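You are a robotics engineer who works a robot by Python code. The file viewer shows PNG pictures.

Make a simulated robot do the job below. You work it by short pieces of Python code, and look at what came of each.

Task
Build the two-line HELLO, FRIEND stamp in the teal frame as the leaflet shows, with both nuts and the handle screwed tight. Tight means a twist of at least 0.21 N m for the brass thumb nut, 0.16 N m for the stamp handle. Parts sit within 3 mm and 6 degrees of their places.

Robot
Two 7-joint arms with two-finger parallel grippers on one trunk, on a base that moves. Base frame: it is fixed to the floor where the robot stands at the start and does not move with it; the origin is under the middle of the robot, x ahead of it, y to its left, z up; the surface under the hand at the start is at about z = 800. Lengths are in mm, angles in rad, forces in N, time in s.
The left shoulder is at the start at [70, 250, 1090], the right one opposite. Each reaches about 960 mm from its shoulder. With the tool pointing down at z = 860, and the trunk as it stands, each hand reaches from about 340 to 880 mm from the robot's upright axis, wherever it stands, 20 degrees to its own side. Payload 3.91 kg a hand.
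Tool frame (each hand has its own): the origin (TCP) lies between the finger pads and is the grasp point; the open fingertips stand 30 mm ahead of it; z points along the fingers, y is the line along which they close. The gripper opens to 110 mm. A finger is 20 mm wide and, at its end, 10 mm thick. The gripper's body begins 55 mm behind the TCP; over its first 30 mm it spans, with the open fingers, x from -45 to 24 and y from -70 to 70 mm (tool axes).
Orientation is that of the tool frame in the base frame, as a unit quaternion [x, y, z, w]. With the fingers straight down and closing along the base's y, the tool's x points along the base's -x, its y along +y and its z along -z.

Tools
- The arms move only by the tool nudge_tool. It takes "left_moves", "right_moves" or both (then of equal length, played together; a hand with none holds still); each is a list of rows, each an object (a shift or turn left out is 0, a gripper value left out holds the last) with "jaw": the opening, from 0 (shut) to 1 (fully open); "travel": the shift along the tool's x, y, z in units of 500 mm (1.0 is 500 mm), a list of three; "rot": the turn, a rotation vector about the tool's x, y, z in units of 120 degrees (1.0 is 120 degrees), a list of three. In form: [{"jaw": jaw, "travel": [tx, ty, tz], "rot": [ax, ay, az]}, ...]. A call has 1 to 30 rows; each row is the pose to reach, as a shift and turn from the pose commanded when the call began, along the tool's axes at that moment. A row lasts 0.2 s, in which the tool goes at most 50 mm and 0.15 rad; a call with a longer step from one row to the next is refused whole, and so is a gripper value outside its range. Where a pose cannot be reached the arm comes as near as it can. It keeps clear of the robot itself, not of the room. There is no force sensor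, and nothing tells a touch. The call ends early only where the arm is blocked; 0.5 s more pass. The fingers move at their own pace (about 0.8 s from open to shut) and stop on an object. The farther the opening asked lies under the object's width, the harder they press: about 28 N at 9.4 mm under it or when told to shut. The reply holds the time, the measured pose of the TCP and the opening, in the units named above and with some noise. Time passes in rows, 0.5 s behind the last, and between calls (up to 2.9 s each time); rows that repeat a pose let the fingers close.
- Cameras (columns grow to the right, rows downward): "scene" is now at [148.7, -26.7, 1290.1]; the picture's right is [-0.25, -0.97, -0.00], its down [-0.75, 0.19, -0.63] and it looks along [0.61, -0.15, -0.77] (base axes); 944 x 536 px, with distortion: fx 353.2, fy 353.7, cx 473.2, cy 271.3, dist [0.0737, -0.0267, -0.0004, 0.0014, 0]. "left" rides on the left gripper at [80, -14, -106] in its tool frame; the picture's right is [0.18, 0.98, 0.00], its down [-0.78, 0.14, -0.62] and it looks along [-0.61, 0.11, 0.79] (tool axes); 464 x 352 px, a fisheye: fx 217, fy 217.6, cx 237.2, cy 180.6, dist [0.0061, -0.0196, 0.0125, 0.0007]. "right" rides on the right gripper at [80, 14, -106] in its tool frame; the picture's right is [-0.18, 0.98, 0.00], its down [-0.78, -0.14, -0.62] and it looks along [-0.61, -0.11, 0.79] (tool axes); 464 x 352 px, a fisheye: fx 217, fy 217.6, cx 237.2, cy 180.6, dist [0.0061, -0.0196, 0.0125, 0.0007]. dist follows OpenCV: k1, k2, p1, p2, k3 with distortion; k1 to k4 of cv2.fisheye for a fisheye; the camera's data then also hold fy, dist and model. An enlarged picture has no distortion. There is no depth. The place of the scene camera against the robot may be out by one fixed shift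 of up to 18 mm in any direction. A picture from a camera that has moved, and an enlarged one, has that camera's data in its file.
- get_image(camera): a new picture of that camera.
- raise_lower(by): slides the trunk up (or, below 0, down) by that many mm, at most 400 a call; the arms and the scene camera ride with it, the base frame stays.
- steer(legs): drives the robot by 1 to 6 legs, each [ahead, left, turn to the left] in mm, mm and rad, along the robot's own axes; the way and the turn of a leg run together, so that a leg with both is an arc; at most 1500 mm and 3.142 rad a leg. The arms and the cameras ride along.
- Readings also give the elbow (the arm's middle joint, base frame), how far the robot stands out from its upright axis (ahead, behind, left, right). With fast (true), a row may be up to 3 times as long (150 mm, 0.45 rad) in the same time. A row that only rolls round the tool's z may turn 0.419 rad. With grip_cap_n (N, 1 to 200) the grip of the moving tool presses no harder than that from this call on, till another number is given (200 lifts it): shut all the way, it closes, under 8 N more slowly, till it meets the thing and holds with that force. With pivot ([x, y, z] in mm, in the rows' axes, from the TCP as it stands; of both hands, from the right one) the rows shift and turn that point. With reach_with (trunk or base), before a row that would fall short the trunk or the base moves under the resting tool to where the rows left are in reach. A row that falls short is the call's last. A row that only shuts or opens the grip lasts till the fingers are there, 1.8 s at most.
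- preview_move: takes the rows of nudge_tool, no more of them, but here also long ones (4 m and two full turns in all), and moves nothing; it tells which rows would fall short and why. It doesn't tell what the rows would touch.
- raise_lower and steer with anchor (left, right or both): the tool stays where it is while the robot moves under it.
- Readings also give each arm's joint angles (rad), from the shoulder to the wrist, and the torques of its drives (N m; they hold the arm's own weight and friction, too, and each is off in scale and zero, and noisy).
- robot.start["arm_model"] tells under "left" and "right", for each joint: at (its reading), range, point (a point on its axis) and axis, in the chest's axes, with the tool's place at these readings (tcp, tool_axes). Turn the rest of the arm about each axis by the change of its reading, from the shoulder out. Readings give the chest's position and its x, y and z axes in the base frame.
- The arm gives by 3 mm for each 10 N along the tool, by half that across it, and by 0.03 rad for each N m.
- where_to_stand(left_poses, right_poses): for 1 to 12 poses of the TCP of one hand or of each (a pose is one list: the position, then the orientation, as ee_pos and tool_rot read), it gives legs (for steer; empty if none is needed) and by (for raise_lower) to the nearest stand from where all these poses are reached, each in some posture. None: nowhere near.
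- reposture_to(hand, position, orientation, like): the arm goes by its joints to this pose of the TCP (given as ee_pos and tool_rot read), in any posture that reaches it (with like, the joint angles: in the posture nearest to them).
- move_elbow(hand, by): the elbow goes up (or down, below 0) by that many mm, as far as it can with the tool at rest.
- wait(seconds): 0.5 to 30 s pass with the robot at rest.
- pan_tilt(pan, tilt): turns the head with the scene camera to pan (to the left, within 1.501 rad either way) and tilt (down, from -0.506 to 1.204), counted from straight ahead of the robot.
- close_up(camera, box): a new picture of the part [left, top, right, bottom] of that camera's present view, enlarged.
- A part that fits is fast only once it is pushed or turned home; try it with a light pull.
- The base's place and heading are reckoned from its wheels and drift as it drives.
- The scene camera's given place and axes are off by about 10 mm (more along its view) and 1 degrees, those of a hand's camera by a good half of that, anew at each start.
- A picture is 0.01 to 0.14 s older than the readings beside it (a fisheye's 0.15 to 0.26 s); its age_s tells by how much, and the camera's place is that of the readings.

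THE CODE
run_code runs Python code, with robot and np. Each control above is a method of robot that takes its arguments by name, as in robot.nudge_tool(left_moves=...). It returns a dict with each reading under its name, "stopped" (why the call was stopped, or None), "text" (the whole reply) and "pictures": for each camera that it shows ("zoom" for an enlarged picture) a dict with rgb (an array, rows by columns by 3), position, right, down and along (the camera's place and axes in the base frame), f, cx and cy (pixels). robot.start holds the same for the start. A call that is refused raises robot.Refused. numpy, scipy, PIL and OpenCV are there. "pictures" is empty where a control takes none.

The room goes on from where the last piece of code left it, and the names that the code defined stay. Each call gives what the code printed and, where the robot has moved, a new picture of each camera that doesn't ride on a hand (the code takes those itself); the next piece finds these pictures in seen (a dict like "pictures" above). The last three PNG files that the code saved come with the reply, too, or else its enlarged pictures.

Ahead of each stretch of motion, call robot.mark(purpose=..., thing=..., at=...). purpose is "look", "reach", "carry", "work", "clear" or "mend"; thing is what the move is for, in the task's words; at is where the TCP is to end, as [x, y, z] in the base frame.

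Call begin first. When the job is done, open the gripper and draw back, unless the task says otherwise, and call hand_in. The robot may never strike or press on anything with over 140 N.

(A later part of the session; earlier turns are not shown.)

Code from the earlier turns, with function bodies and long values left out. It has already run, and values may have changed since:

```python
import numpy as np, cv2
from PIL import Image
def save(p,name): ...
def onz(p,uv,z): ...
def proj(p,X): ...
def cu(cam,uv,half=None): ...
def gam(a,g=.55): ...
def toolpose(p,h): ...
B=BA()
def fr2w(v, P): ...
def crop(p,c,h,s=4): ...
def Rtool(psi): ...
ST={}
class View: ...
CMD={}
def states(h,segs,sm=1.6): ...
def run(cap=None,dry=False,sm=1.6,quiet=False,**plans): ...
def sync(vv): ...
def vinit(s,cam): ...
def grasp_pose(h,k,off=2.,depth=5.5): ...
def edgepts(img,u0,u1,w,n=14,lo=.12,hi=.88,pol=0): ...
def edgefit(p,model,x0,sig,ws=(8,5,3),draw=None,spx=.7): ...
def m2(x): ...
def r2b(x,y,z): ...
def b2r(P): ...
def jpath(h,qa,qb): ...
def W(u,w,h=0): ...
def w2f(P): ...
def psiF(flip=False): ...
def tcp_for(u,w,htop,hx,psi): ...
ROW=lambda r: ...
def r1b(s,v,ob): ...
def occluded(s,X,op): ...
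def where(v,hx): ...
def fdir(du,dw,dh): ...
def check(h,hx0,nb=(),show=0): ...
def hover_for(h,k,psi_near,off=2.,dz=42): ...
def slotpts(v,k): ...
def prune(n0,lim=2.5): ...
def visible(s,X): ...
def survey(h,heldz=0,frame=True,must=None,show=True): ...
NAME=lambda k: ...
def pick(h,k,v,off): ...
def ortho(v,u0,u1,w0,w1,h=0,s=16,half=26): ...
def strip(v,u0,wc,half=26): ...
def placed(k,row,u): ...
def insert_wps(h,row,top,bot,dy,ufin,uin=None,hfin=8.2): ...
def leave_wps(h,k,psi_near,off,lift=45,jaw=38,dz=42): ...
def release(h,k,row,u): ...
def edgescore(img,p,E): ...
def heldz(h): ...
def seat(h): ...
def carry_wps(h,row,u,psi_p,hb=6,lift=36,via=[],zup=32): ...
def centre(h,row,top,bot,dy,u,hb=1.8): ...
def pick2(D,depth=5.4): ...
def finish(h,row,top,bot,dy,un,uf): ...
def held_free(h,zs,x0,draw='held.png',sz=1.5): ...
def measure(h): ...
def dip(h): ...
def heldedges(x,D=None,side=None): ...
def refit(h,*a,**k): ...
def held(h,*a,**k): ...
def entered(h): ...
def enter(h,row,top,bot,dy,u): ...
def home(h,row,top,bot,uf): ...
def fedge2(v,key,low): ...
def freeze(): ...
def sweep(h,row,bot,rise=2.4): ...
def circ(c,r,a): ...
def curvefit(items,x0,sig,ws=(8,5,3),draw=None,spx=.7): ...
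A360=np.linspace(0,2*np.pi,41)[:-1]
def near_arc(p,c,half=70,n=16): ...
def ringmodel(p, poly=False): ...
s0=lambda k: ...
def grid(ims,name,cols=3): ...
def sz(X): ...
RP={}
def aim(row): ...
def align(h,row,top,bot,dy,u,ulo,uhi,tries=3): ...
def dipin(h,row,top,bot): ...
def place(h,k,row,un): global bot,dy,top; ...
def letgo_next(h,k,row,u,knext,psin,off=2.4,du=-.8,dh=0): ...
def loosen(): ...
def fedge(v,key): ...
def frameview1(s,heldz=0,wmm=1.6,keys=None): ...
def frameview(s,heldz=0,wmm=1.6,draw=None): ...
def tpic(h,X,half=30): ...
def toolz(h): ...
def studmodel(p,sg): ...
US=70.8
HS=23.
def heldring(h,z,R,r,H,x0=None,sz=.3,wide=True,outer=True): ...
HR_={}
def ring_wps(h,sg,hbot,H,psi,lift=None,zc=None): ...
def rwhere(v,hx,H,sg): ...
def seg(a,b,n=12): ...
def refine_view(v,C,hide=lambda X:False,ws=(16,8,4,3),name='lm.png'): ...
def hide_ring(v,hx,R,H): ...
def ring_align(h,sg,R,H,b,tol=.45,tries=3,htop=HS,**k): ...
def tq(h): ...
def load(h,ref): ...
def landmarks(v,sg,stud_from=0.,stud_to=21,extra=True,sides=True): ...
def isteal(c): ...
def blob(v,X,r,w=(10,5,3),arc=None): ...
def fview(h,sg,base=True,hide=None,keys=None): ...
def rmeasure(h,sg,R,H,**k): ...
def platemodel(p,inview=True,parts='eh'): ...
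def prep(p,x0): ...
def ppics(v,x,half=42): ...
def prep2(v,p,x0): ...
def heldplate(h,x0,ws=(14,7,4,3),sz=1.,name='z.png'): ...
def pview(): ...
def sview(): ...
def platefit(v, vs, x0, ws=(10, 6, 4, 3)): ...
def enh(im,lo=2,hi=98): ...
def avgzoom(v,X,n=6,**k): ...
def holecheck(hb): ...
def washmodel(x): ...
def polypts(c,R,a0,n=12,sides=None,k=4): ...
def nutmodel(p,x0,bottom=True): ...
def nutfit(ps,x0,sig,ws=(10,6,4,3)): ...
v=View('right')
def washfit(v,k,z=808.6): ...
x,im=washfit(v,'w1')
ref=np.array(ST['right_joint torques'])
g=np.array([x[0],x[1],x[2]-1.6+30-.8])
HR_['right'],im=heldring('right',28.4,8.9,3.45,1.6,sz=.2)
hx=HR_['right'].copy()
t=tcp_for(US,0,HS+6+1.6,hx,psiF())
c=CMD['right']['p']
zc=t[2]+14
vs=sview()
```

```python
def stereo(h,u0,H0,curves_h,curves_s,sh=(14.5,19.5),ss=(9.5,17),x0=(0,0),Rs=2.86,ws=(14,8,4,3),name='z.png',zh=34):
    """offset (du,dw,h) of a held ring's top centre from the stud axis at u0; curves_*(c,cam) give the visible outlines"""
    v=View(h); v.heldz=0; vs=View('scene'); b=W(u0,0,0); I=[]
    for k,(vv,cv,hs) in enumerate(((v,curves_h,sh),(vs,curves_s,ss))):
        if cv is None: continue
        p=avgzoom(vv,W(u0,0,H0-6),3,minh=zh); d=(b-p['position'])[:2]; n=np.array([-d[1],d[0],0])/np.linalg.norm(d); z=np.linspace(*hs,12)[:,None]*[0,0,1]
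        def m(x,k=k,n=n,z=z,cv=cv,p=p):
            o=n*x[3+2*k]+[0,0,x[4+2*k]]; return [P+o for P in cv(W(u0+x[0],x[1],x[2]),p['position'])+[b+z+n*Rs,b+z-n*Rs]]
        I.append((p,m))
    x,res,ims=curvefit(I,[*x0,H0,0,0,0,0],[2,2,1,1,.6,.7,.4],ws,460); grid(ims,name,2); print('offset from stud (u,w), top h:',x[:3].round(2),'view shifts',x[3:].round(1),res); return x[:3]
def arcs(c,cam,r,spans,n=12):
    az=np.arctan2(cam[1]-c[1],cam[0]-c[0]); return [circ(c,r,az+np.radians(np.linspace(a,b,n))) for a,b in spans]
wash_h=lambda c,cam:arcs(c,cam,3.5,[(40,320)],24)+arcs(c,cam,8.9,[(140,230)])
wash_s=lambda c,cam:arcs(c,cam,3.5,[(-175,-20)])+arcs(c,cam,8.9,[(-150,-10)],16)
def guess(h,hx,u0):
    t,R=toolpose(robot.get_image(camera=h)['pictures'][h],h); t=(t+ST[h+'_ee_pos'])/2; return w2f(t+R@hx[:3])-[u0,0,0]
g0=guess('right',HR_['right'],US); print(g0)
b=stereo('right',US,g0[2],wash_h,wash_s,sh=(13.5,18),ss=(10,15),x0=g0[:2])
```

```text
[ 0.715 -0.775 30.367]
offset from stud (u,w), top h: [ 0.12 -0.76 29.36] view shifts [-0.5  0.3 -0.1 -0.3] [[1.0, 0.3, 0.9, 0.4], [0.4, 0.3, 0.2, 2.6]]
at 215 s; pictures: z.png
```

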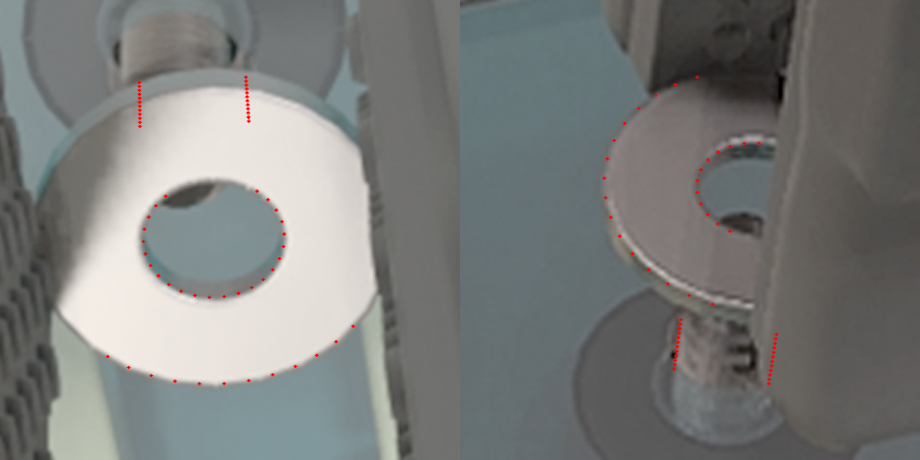

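```python
def sview(studs=(1,-1),verbose=True):
    vs=View('scene'); vs.heldz=0; n0=len(B.obs)
    for ws in((10,5),(4,3)):
        del B.obs[n0:]
        for s in studs:
            p,uv,e,im=blob(vs,W(s*US,0,HS),1.97,ws)
            if e<.7: B.see('scene',vs.id,p,[uv],lambda v_,s=s:fr2w(v_,[s*US,0,HS]),.2,'top')
        for s in(1,-1):
            if s in SCR:
                p,uv,e,im=blob(vs,W(*SCR[s][:3]),SCR[s][3],ws)
                if e<.7: B.see('scene',vs.id,p,[uv],lambda v_,s=s:fr2w(v_,SCR[s][:3]),.25,'screw')
        frameview1(vs,0,1.5,[(2,'l'),(2,'r')]); B.solve(False)
    if verbose: print('scene',B.v[vs.id].round(1),' '.join('%s:%.1f(%d)'%(o['tag'],np.sqrt((B.r1(B.v,o)**2).sum(1).mean()),len(o['n'])) for o in B.obs[n0:]))
    return vs
SCR={}
def stereo(v,vs,u0,x0,curves_h,curves_s,ws=(14,8,4,3),name='z.png',zh=30,sig=(1.5,1.5,1.)):
    I=[]
    for vv,cv in((v,curves_h),(vs,curves_s)):
        if cv is None: continue
        p=avgzoom(vv,W(u0+x0[0],x0[1],x0[2]),3,minh=zh); I.append((p,lambda x,cv=cv,p=p:cv(W(u0+x[0],x[1],x[2]),p['position'])))
    x,res,ims=curvefit(I,x0,sig,ws,460)
    grid(ims,name,2); print('offset from stud (u,w), top h:',x.round(2),res); return x
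v=fview('right',1,base=False); vs=sview((-1,)); print(rwhere(v,HR_['right'],0,1))
b=stereo(v,vs,US,g0,wash_h,wash_s)
# cross-check of the two views on the spacer seen through the plate
sp=lambda c,cam:arcs(c,cam,8.92,[(-80,80)],16); sp2=lambda c,cam:arcs(c,cam,8.92,[(-140,20)],16)
print(stereo(v,vs,US,np.array([0,0,8.3]),sp,sp2,name='seat.png'))
```

```text
view [-1.3  0.3 -0.1  0.4  1.3  0.2] 2t:0.2(4) 2b:0.1(6) rA:0.1(4) sd z 0.19
scene [-0.2  0.2  0.2 -0.1  0.3  0.6] top:0.1(1) 2r:0.1(6)
ring bottom from stud axis (u,w,h) [ 1.21 -1.88 31.1 ]
[ 1.206 -1.876 31.095]
offset from stud (u,w), top h: [-0.   -1.48 29.36] [[1.1, 0.6], [0.9, 0.7]]
offset from stud (u,w), top h: [-0.14 -0.59  8.24] [[0.2], [0.1]]
[-0.138 -0.589  8.243]
at 215 s; pictures: z.png, seat.png
```

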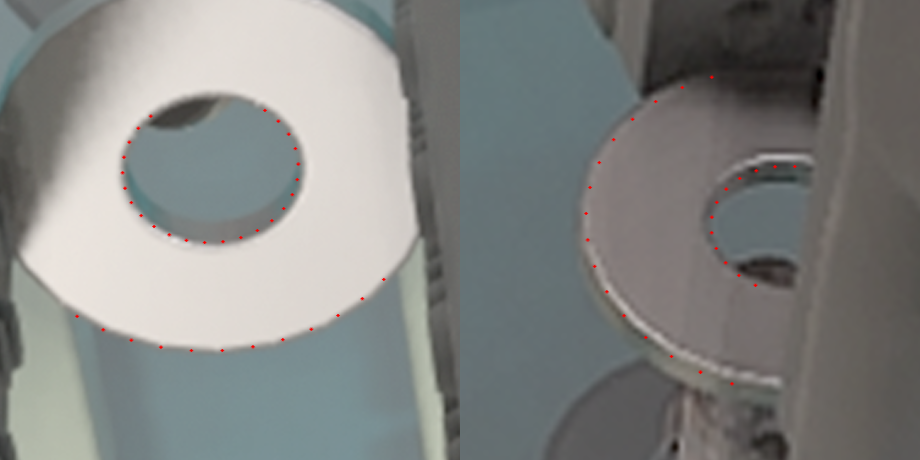

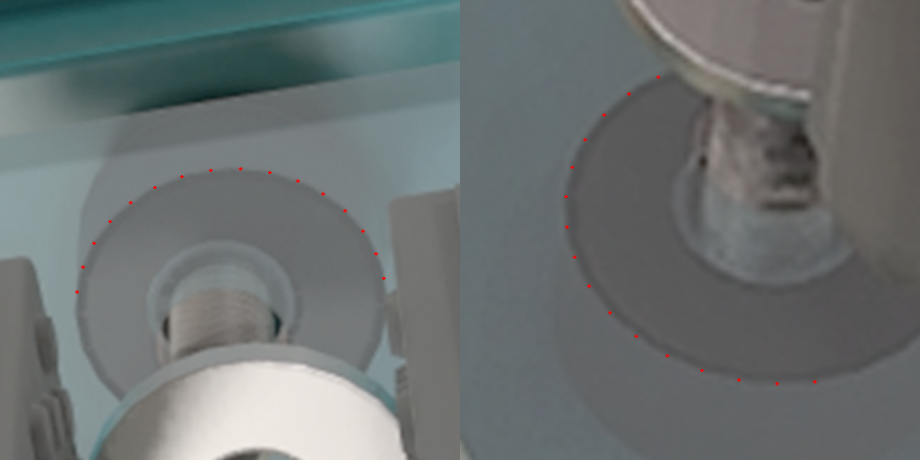

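```python
import inspect
ref=np.array(ST['right_joint torques']); c=CMD['right']['p'].copy()
robot.mark(purpose='carry',thing='washer',at=list(map(float,c+fdir(0,1.35,-14.2))))
run(right=[[(c+fdir(0,1.35,-2.5),None,None,6),(c+fdir(0,1.35,-8.5),None,None,4)],('hold',1)])
print(load('right',ref))
dip('right')
p=cu('scene',proj(robot.get_image(camera='scene')['pictures']['scene'],W(US,0,20)),25); save(p,'s.png')
```

```text
right t 216.1 pos [ 365.5 -477.3  879.1] err [1.4 1.1 1.9] rot err mrad [-1.  2.  4.] open 16.3 q [1.995, 0.705, -2.131, 2.147, 1.698, -1.173, -0.246]
[0.1 0.2 5.9]
at 216 s; pictures: scene, seat.png, s.png
```

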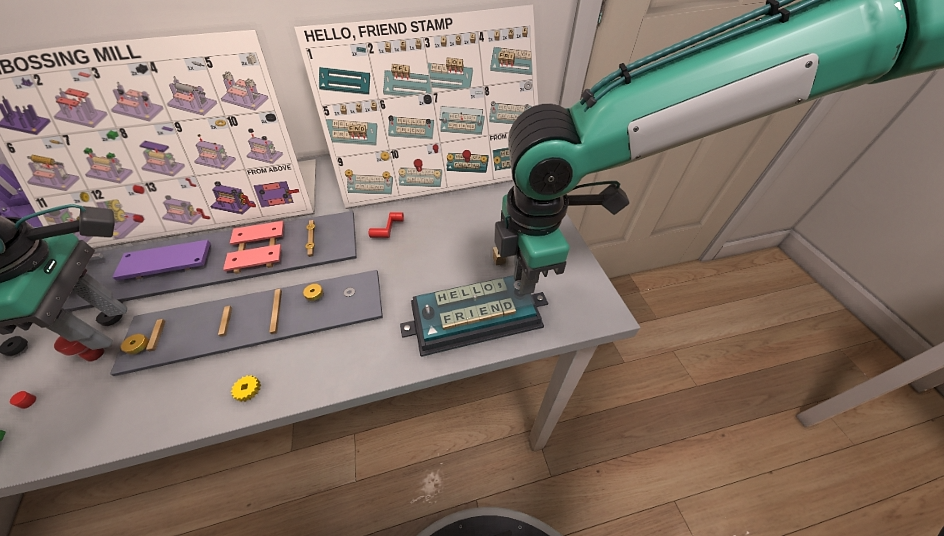

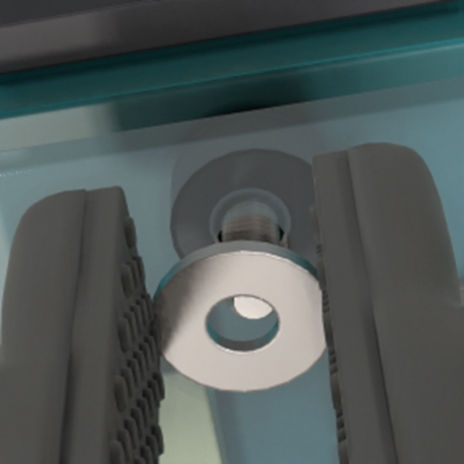

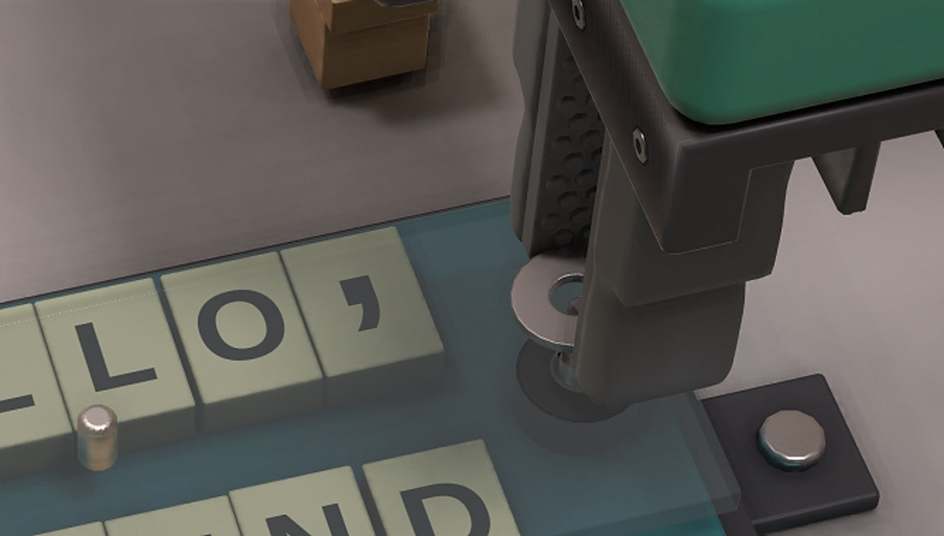

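```python
p=tpic('right',[-5.6,0,29],14)
hx=HR_['right']
x,im=heldring('right',28.4,8.85,3.5,1.6,x0=hx.copy())
save(p,'a.png'); Image.fromarray(np.asarray(im)).save('b.png') if not isinstance(im,Image.Image) else im.save('b.png')
print(p['f'],p['cx'],p['cy'],p['position'])
print(ST['right_ee_pos'])
```

```text
held ring [ -5.58  -0.    28.3  -12.4   15.78] [[2.5, 0.4, 0.4]]
1730.9 152.9 365.4 [  81.672   10.018 -103.077]
[365.5, -477.3, 879.1]
at 216 s; pictures: a.png, b.png
```

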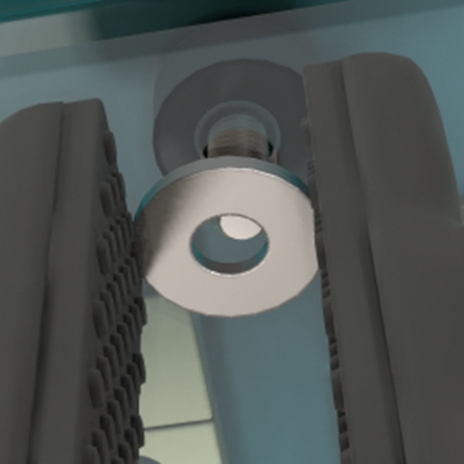

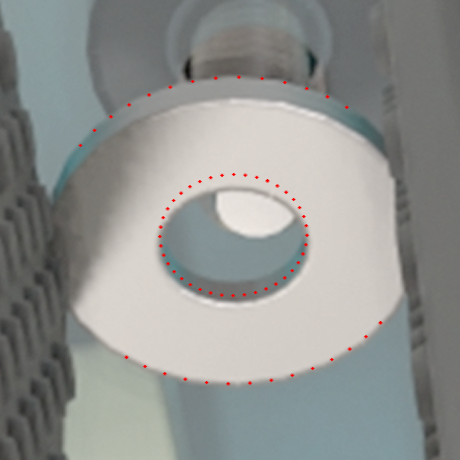

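```python
hc=onz(p,np.array([230,243.5]),29.0); tc=onz(p,np.array([242,222.5]),30.6); d=tc-hc; print(hc,tc,d)
db=Rtool(CMD['right']['psi'])@[d[0],d[1],0]; print(db, w2f(W(0,0,0)+db))
vs=sview(studs=(-1,)); q=avgzoom(vs,W(US,0,22),3,minh=14); save(q,'s.png')
```

```text
[-6.612 -0.016 29.   ] [-5.579  1.3   30.6  ] [1.033 1.317 1.6  ]
[-1.53  -0.679  0.   ] [ 1.033 -1.317  0.   ]
scene [-0.2  0.2  0.2 -0.   0.4  0.6] top:0.1(1) 2r:0.1(6)
at 216 s; pictures: s.png
```

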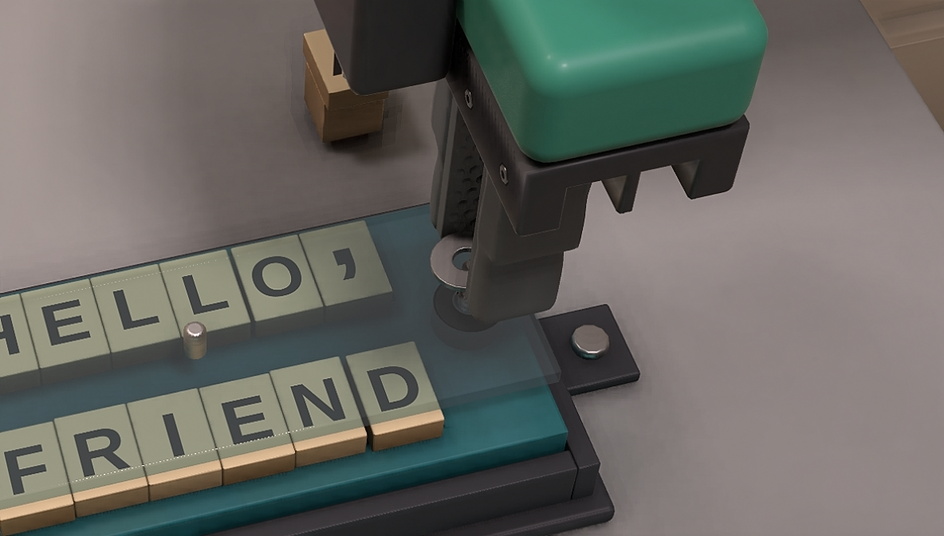

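```python
c=CMD['right']['p'].copy()
run(right=[[(c+fdir(0.9,-1.1,0),None,None,4)],('hold',1)])
print(load('right',ref))
p=tpic('right',[-5.6,0,29],14); save(p,'a.png')
```

```text
right t 216.8 pos [ 365.3 -477.7  879. ] err [2.5 1.3 1.8] rot err mrad [0. 0. 4.] open 16.2 q [1.995, 0.709, -2.133, 2.147, 1.698, -1.171, -0.248]
[2.4 2.8 3.7]
at 217 s; pictures: scene, a.png
```

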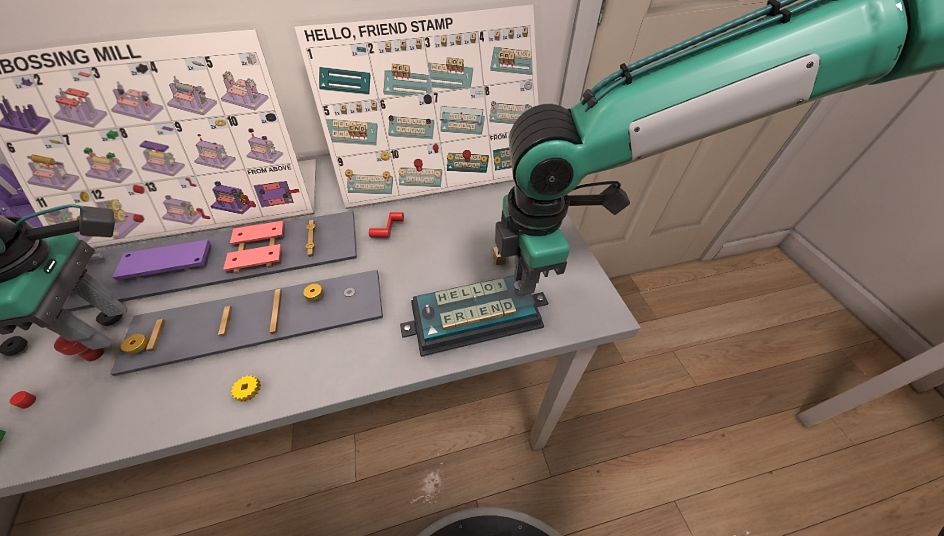

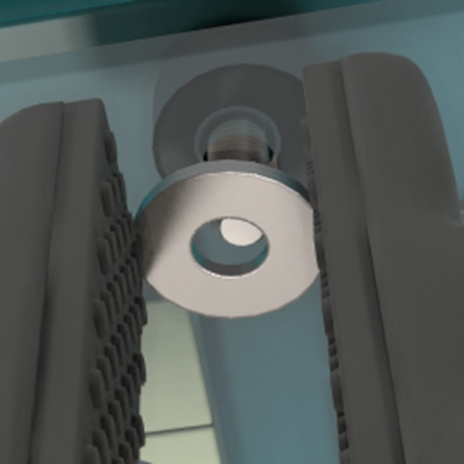

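```python
c=CMD['right']['p'].copy()
run(right=[[(c+fdir(0.3,-1.0,0.2),None,None,4)],('hold',1)])
print(load('right',ref))
p=tpic('right',[-5.6,0,29],14); save(p,'a.png')
```

```text
right t 217.5 pos [ 362.2 -479.7  877.2] err [ 0.4 -0.6 -0.2] rot err mrad [-1.  2.  4.] open 16.2 q [1.993, 0.71, -2.136, 2.154, 1.691, -1.171, -0.243]
[ 2.2  1.4 -1.2]
at 218 s; pictures: scene, a.png
```

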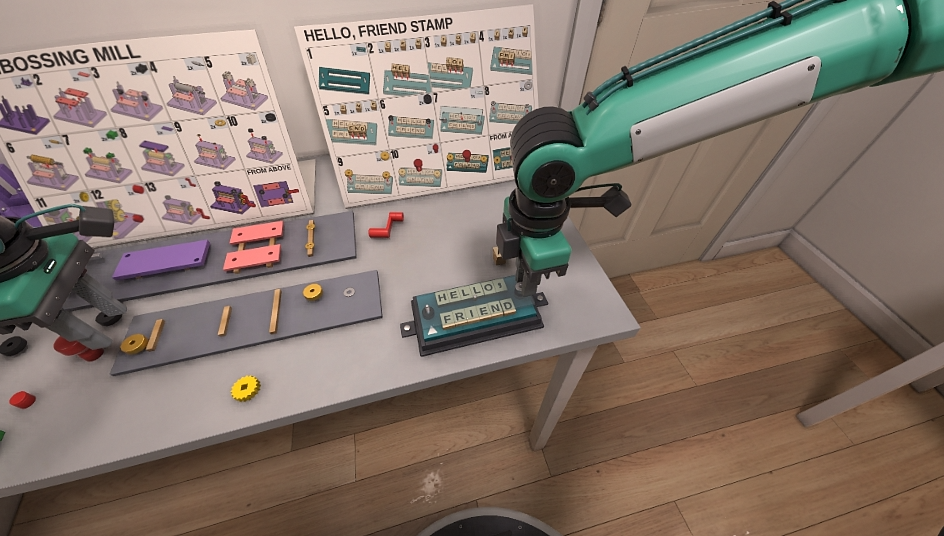

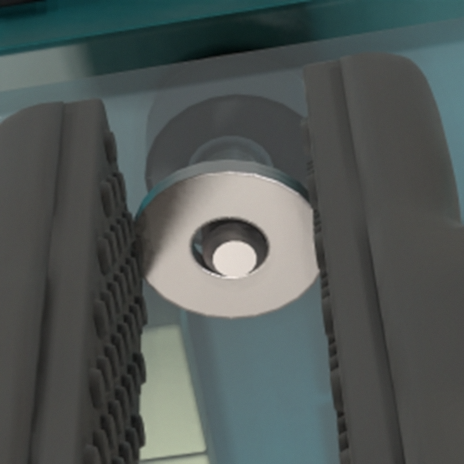

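```python
c=CMD['right']['p'].copy()
run(right=[[(c+fdir(-0.2,0.3,-6.2),None,None,8)]]); print(load('right',ref))
c=CMD['right']['p'].copy(); tw=np.r_[RP['w2'][:2],807+22+30]
robot.mark(purpose='reach',thing='second washer',at=list(map(float,tw)))
run(right=[('jaw',26),[(c+[0,0,22],None,None,20),([*(c[:2]+.2*(tw[:2]-c[:2])),905],None,None,47),([*(c[:2]+.85*(tw[:2]-c[:2])),895],None,None,47),(tw,None,None,20)],('hold',2)],cap=200)
v=View('right'); v.heldz=0; x,im=washfit(v,'w2'); grid([im],'a.png',1)
save(cu('scene',proj(robot.get_image(camera='scene')['pictures']['scene'],W(US,0,16)),20),'s.png')
```

```text
right t 218.3 pos [ 362.7 -479.4  871.1] err [ 0.6 -0.5 -0.1] rot err mrad [-1.  2.  4.] open 16.2 q [1.981, 0.707, -2.14, 2.15, 1.679, -1.164, -0.239]
[2.4 0.7 1.1]
right t 221.5 pos [ 513.1 -245.3  858.8] err [ 0.8 -2.4 -0.2] rot err mrad [-2.  3.  2.] open 26.1 q [1.81, 0.03, -1.979, 1.494, 1.855, -1.203, -0.209]
w2 [ 512.418 -243.424  808.851    8.916    3.471] [[0.3, 0.2]]
at 222 s; pictures: scene, a.png, s.png
```

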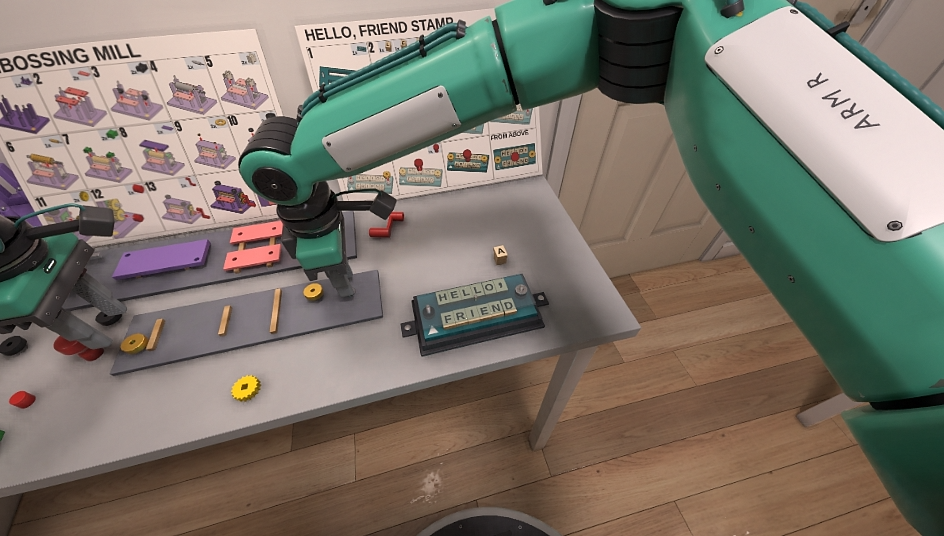

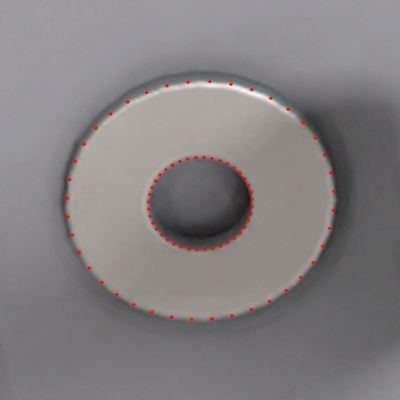

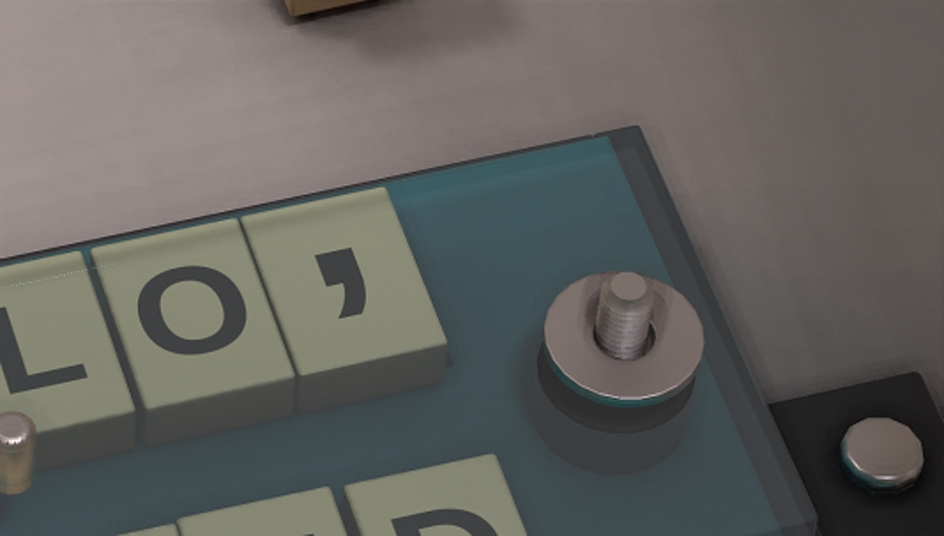

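```python
RP['w2']=x; sync(v); ref=np.array(ST['right_joint torques'])
psi=CMD['right']['psi']; t=np.r_[x[:2],x[2]-1.6+30-0.6]-Rtool(psi)@[1.2,0,0]; print(t)
robot.mark(purpose='reach',thing='second washer',at=list(map(float,t)))
run(right=[[(t+[0,0,8],None,25,12),(t,None,25,5)],('hold',1)]); print(load('right',ref))
p=tpic('right',[0,0,29],22); save(p,'a.png'); print(onz(p,np.array([232,176.]),29))
```

```text
sync right [-0.41 -1.74 -0.27] 0.15 tilt [-3.9 -4.6]
[ 512.709 -242.26   836.651]
right t 222.8 pos [ 514.2 -241.4  837.7] err [1.5 0.9 1. ] rot err mrad [-1.  2. -0.] open 25.7 q [1.775, 0.016, -1.991, 1.477, 1.829, -1.183, -0.204]
[-1.9 -1.2  4.5]
[ 5.774  0.695 29.   ]
at 223 s; pictures: scene, a.png
```

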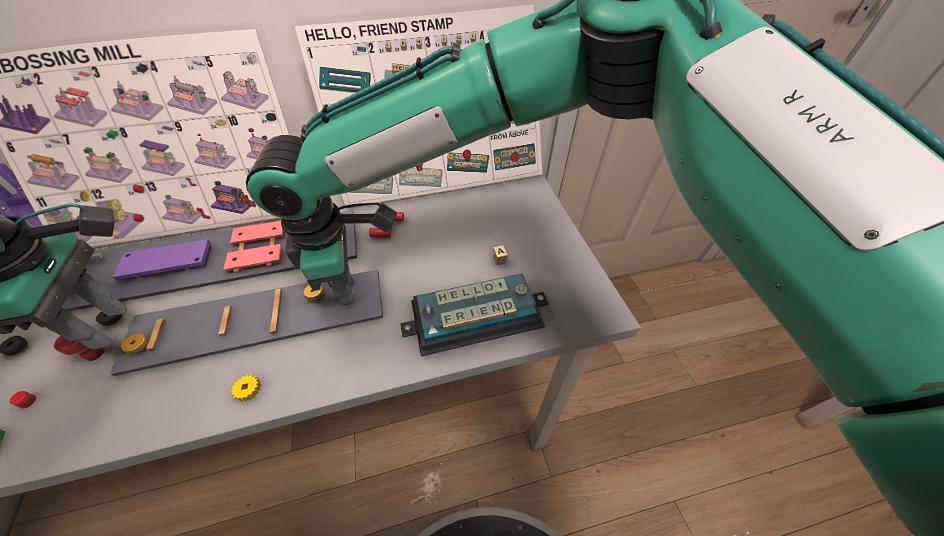

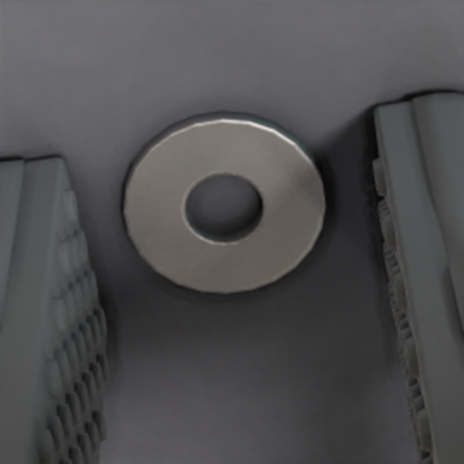

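```python
print(onz(p,np.array([224,207.]),29))
c=CMD['right']['p'].copy()
run(right=[[(c+[0,0,.6],None,None,4)],('jaw',0)],cap=14); print(load('right',ref))
p=tpic('right',[0,0,29],22); save(p,'a.png')
```

```text
[ 2.8   -0.493 29.   ]
right t 223.9 pos [ 514.7 -241.4  837.7] err [2.  0.9 0.4] rot err mrad [-2.  3. -0.] open 16.1 q [1.775, 0.016, -1.991, 1.477, 1.829, -1.185, -0.204]
[ 0.7 -1.6  3.3]
at 224 s; pictures: scene, a.png
```

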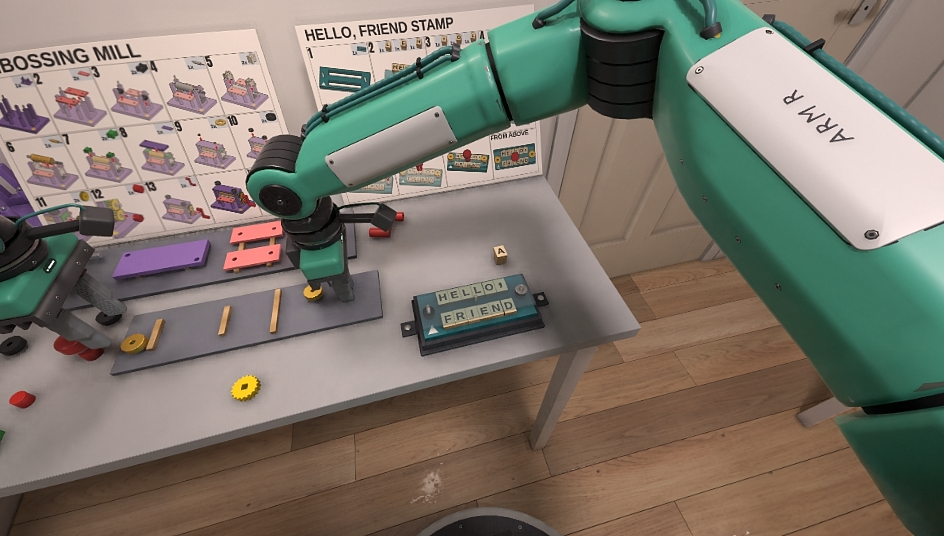

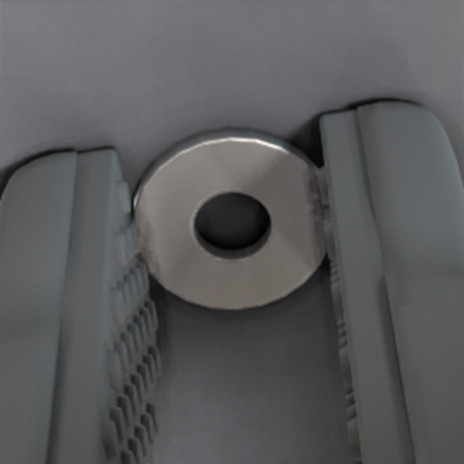

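```python
hc=onz(p,np.array([232,225.]),29); print(hc)
CMD['right']['p']=CMD['right']['p']+[.41,1.74,.27]; CMD['right']['psi']-=.15
HR_['right']=np.array([hc[0],hc[1],29.,0,0])
c=CMD['right']['p'].copy(); t=tcp_for(-US,0,28.6,HR_['right'],165.82); print(t)
robot.mark(purpose='carry',thing='second washer',at=list(map(float,t)))
run(right=[[(c+[0,0,25],None,None,15),([*(c[:2]+.2*(t[:2]-c[:2])),898],None,None,40),([t[0],t[1],t[2]+12],165.82,None,40),(t,None,None,8)],('hold',2)])
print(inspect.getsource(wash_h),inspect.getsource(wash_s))
v=fview('right',-1); vs=sview(studs=(1,))
g=guess('right',HR_['right'],-US); print(g)
x=stereo(v,vs,-US,g,wash_h,wash_s)
save(tpic('right',[0,0,29],22),'a.png')
```

```text
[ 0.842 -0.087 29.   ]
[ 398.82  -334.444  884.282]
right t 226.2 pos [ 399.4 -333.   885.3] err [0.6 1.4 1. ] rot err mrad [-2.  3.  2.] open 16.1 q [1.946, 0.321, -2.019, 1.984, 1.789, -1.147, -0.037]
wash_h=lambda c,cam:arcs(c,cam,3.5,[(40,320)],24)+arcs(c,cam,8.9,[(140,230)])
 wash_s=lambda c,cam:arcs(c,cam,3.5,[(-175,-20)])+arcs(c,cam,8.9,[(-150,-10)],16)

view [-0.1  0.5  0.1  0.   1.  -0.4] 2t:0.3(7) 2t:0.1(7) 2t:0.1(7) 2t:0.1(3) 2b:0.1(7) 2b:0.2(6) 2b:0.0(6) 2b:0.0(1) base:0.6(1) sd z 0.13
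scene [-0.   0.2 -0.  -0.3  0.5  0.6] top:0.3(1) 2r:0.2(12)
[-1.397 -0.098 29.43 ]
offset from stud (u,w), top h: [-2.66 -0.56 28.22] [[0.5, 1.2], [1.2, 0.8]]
at 226 s; pictures: scene, z.png, a.png
```

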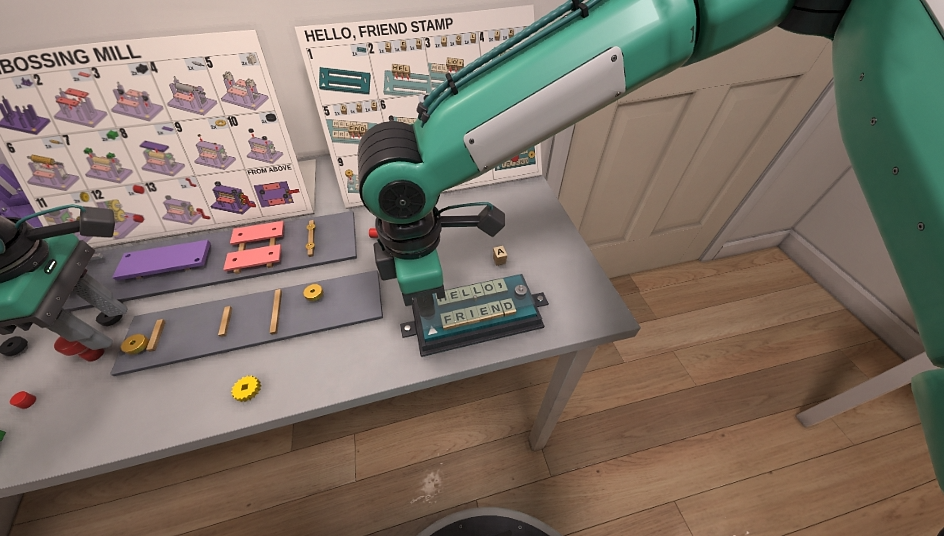

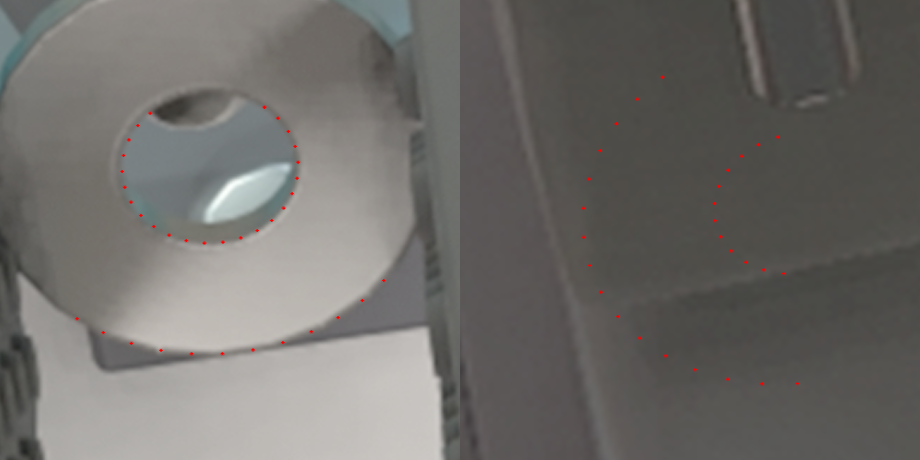

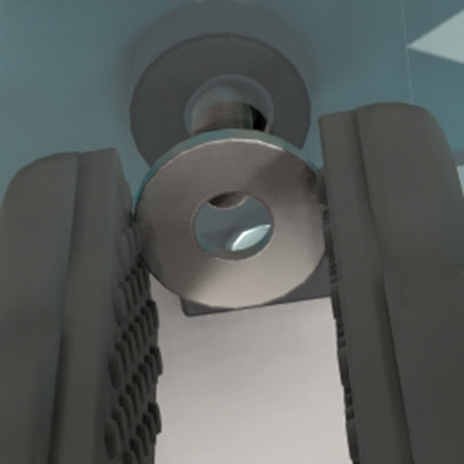

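```python
b=rwhere(v,HR_['right'],1.6,-1)
p=tpic('right',[1,0,29],10); t_,R_=v.tool()
tipT=R_.T@(W(-US,0,HS)-t_); print('tip in tool',tipT)
im=Image.fromarray(p['rgb']).convert('RGB'); from PIL import ImageDraw
d=ImageDraw.Draw(im)
for P,col in((circ(tipT,2.0,A360),'red'),(circ(HR_['right'][:3],3.5,A360),'lime'),(circ(tipT+[0,0,23-8.3],9,A360),'yellow'),(circ(tipT+[0,0,23-13.1],3.5,A360),'cyan')):
    for u in proj(p,P): d.ellipse([u[0]-1,u[1]-1,u[0]+1,u[1]+1],fill=col)
im.resize((928,928 if im.size[0]==im.size[1] else 704)).save('a.png')
```

```text
ring bottom from stud axis (u,w,h) [-1.85 -0.53 27.74]
tip in tool [ 2.677 -0.631 35.344]
at 226 s; pictures: a.png
```

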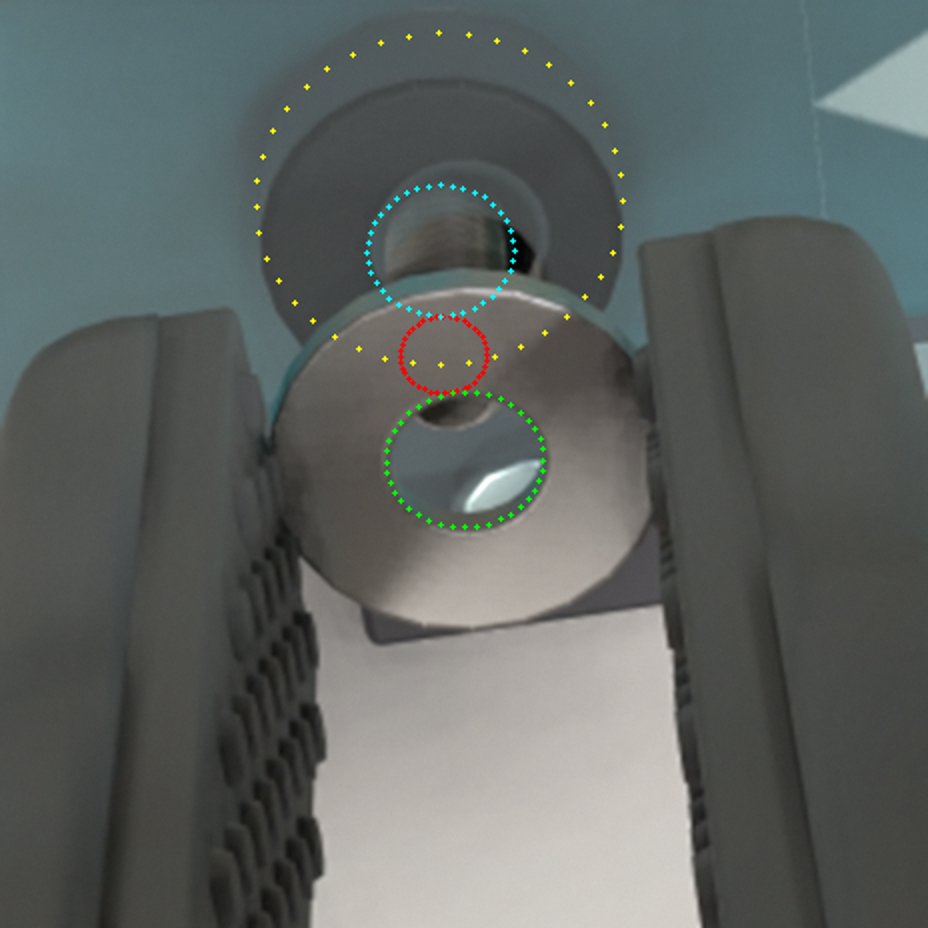

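```python
ref=np.array(ST['right_joint torques']); c=CMD['right']['p'].copy()
robot.mark(purpose='carry',thing='second washer',at=list(map(float,c+fdir(-.3,.5,-13))))
run(right=[[(c+fdir(-.3,.5,-7.2),None,None,4)],('hold',1)])
print(load('right',ref))
p=tpic('right',[1,0,29],14); save(p,'a.png')
```

```text
right t 227.5 pos [ 399.8 -334.3  877.8] err [ 0.4 -0.   0.7] rot err mrad [-2.  6.  2.] open 16.1 q [1.934, 0.318, -2.026, 1.979, 1.775, -1.14, -0.035]
[ 1.   0.5 -0.8]
at 228 s; pictures: scene, a.png
```

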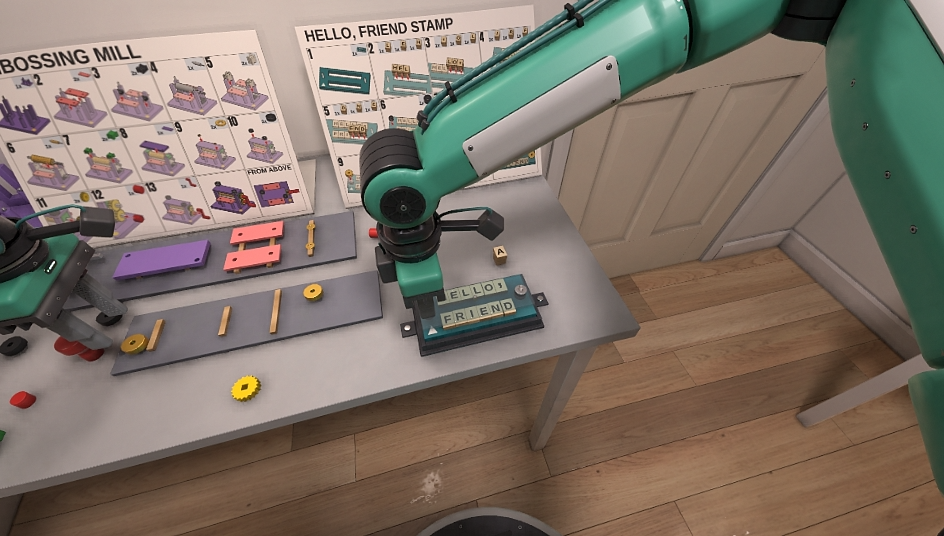

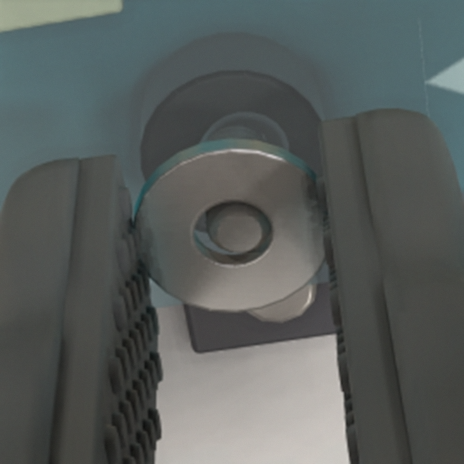

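```python
c=CMD['right']['p'].copy()
run(right=[[(c+fdir(.4,-.4,-6.3),None,None,8)]]); F=load('right',ref); print(F); print('stud L by right hand',ST['right_ee_pos']+Rtool(165.82)@[.84,-.09,0],W(-US,0,0))
assert F[2]<6
c=CMD['right']['p'].copy(); tw=np.r_[RP['nut1'][:2],819.3+16+30]
robot.mark(purpose='reach',thing='brass thumb nut',at=list(map(float,tw)))
run(right=[('jaw',26),[(c+[0,0,22],None,None,20),([*(c[:2]+.2*(tw[:2]-c[:2])),903],180,30,35),([*(c[:2]+.9*(tw[:2]-c[:2])),890],235,40,30),(tw,241.9,40,16)],('hold',2)],cap=200)
save(cu('scene',proj(robot.get_image(camera='scene')['pictures']['scene'],W(-US,0,16)),20),'s.png')
save(tpic('right',[0,0,48],26),'a.png')
```

```text
right t 228.4 pos [ 401.  -334.6  871.1] err [ 2.1 -0.   0.3] rot err mrad [-1.  4.  2.] open 16.1 q [1.923, 0.318, -2.033, 1.981, 1.759, -1.131, -0.03]
[2.  1.4 1.1]
stud L by right hand [ 400.881 -335.436  871.1  ] [ 398.698 -335.281  826.682]
right t 232.4 pos [ 537.  -194.4  864. ] err [ 2.6  0.4 -1.3] rot err mrad [ 3.  3. -0.] open 40.3 q [1.716, -0.075, -1.864, 1.323, 1.791, -1.312, -1.545]
at 232 s; pictures: scene, s.png, a.png
```

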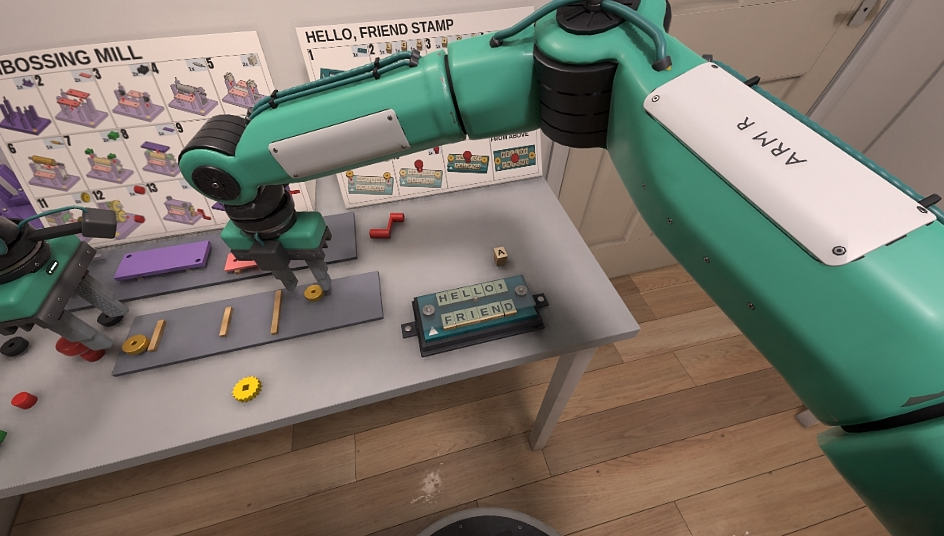

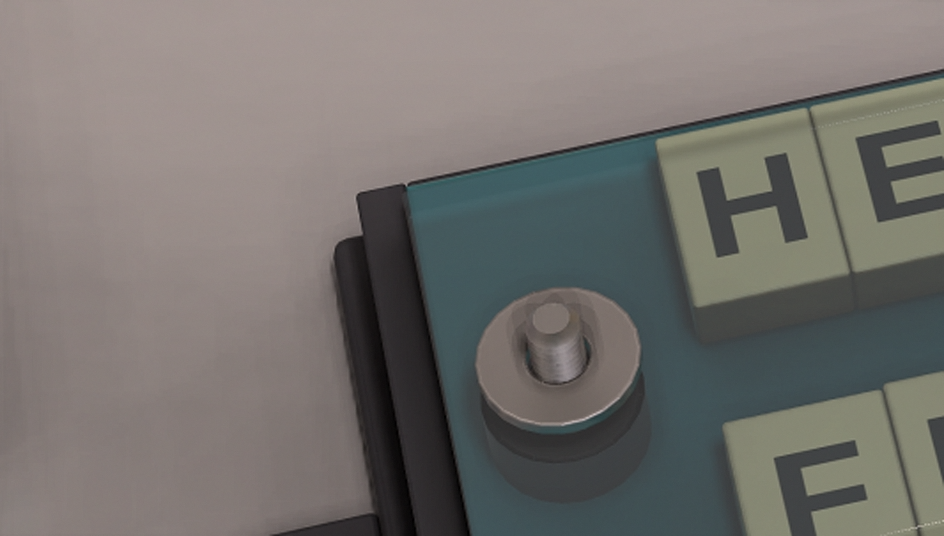

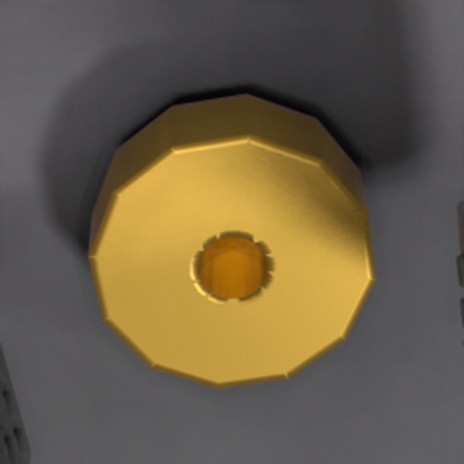

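```python
print(ST.get('chest_position', [k for k in ST]))
vs=sview(studs=(1,-1)); VV={}; NX={}; IM=[]
for h,k in(('right','nut1'),('left','nut2')):
    v=View(h); v.heldz=0; VV[h]=v
    ph=v.c(v.zoom(RP[k][:3]-[0,0,3])); ps=avgzoom(vs,RP[k][:3]-[0,0,3],3,minh=14)
    x0=np.r_[RP[k][:4],14,3.4,9.1]
    x,ims=nutfit([ph],x0,[3,3,.3,8,.05,.2,1],(20,10,5,3)); IM+=ims; NX[h]=x
    x2,ims=nutfit([ph,ps],x,[3,3,3,4,.3,.2,1],(14,8,4,3)); IM+=ims[1:]
    t,R=v.tool(); print(h,'nut in tool',(R.T@(x[:3]-t)).round(2),(R.T@(x2[:3]-t)).round(2),'psi',np.degrees(np.arctan2(R[1,1],R[0,1]))%30)
grid(IM,'a.png',2)
```

```text
['stopped', 'clock', 'left_ee_pos', 'left_tool_rot', 'left_opening', 'left_joint angles', 'left_joint torques', 'left_elbow', 'right_ee_pos', 'right_tool_rot', 'right_opening', 'right_joint angles', 'right_joint torques', 'right_elbow', 'trunk travel left (down, up)', 'robot x, y, heading', 'stands out', 'chest position', 'chest axes', 'head pan, tilt', 'arm_model', "left joints allow a turn about the tool's z of", "right joints allow a turn about the tool's z of"]
scene [-0.1  0.2  0.  -0.   0.5  0.5] top:0.2(1) top:0.0(1) 2r:0.2(7)
nut [ 535.39 -193.19  818.8     1.3    13.79    3.67    9.01] 0.65
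nut [ 534.97 -192.88  818.26    1.64   13.6     3.86   10.07] 1.11
right nut in tool [-1.39  0.12 45.2 ] [-1.91  0.04 45.74] psi 1.7116449875622521
nut [564.52  41.92 819.03  14.55  14.11   3.48   9.7 ] 0.37
nut [564.61  42.46 817.77  14.57  14.26   3.5    9.5 ] 0.82
left nut in tool [-1.7   0.57 71.25] [-2.25  0.63 72.51] psi 14.429146472684522
at 232 s; pictures: a.png
```

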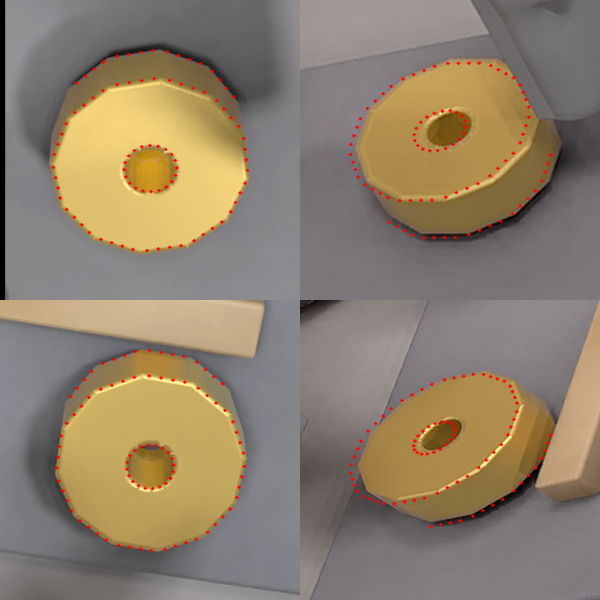

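```python
T={}
for h,d in(('right',[-2.1,.1,0]),('left',[-2.4,.6,0])):
    e=np.array(ST[h+'_ee_pos'])-CMD[h]['p']; t=CMD[h]['p']+Rtool(CMD[h]['psi'])@d+.5*e; t[2]=839.7; T[h]=t; print(h,e,t)
robot.mark(purpose='reach',thing='brass thumb nuts',at=list(map(float,T['right'])))
run(right=[[(T['right']+[0,0,13],241.6,38,8),(T['right'],None,36,6)],('hold',1)],left=[[(T['left']+[0,0,14],None,38,18),(T['left'],None,36,8)],('hold',1)])
def nut_tool(h,z,x0=(0,0),sz=.05,ang=0,name=None):
    p=tpic(h,[x0[0],x0[1],z+3],24); 
    def m(x): return polypts([x[0],x[1],x[2]],x[4],np.radians(x[3]),sides=[0,1,11,5,6,7]+([2,10,4,8] if ST[h+'_opening']>31 else []))+[circ(x[:3],x[5],A360[::2])]
    x,res,ims=curvefit([(p,m)],[x0[0],x0[1],z,ang,14,3.5],[2,2,sz,4,.3,.2],(16,8,4,3),460); print(h,'nut in tool',x.round(2),res); return x,ims[0]
ims=[]
for h in('right','left'):
    x,im=nut_tool(h,ST[h+'_ee_pos'][2]-817.5); ims.append(im)
grid(ims,'a.png',2)
```

```text
right [ 2.597  0.423 -1.3  ] [ 533.802 -193.71   839.7  ]
left [ 0.728 -0.589  1.69 ] [564.594  42.268 839.7  ]
right t 234.2 pos [ 534.6 -194.   839.5] err [ 0.8 -0.3 -0.2] rot err mrad [-8.  0.  1.] open 35.4 q [1.679, -0.084, -1.885, 1.318, 1.756, -1.292, -1.532]
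left t 234.2 pos [565.4  42.  841.8] err [ 0.8 -0.3  2.1] rot err mrad [-1.  4. -5.] open 36.4 q [1.389, 1.168, -1.504, 1.885, -1.672, 1.497, -0.88]
right nut in tool [-1.64  0.42 22.   -0.05 13.82  3.91] [[0.5, 0.3, 0.2, 0.2, 0.1, 0.3, 1.5, 1.0, 0.1, 0.1, 0.7]]
left nut in tool [ 0.42  0.04 24.3  -0.16 14.04  3.73] [[0.3, 0.1, 1.6, 0.1, 0.6, 0.4, 1.3, 0.4, 1.3, 0.7, 0.9]]
at 234 s; pictures: scene, a.png
```

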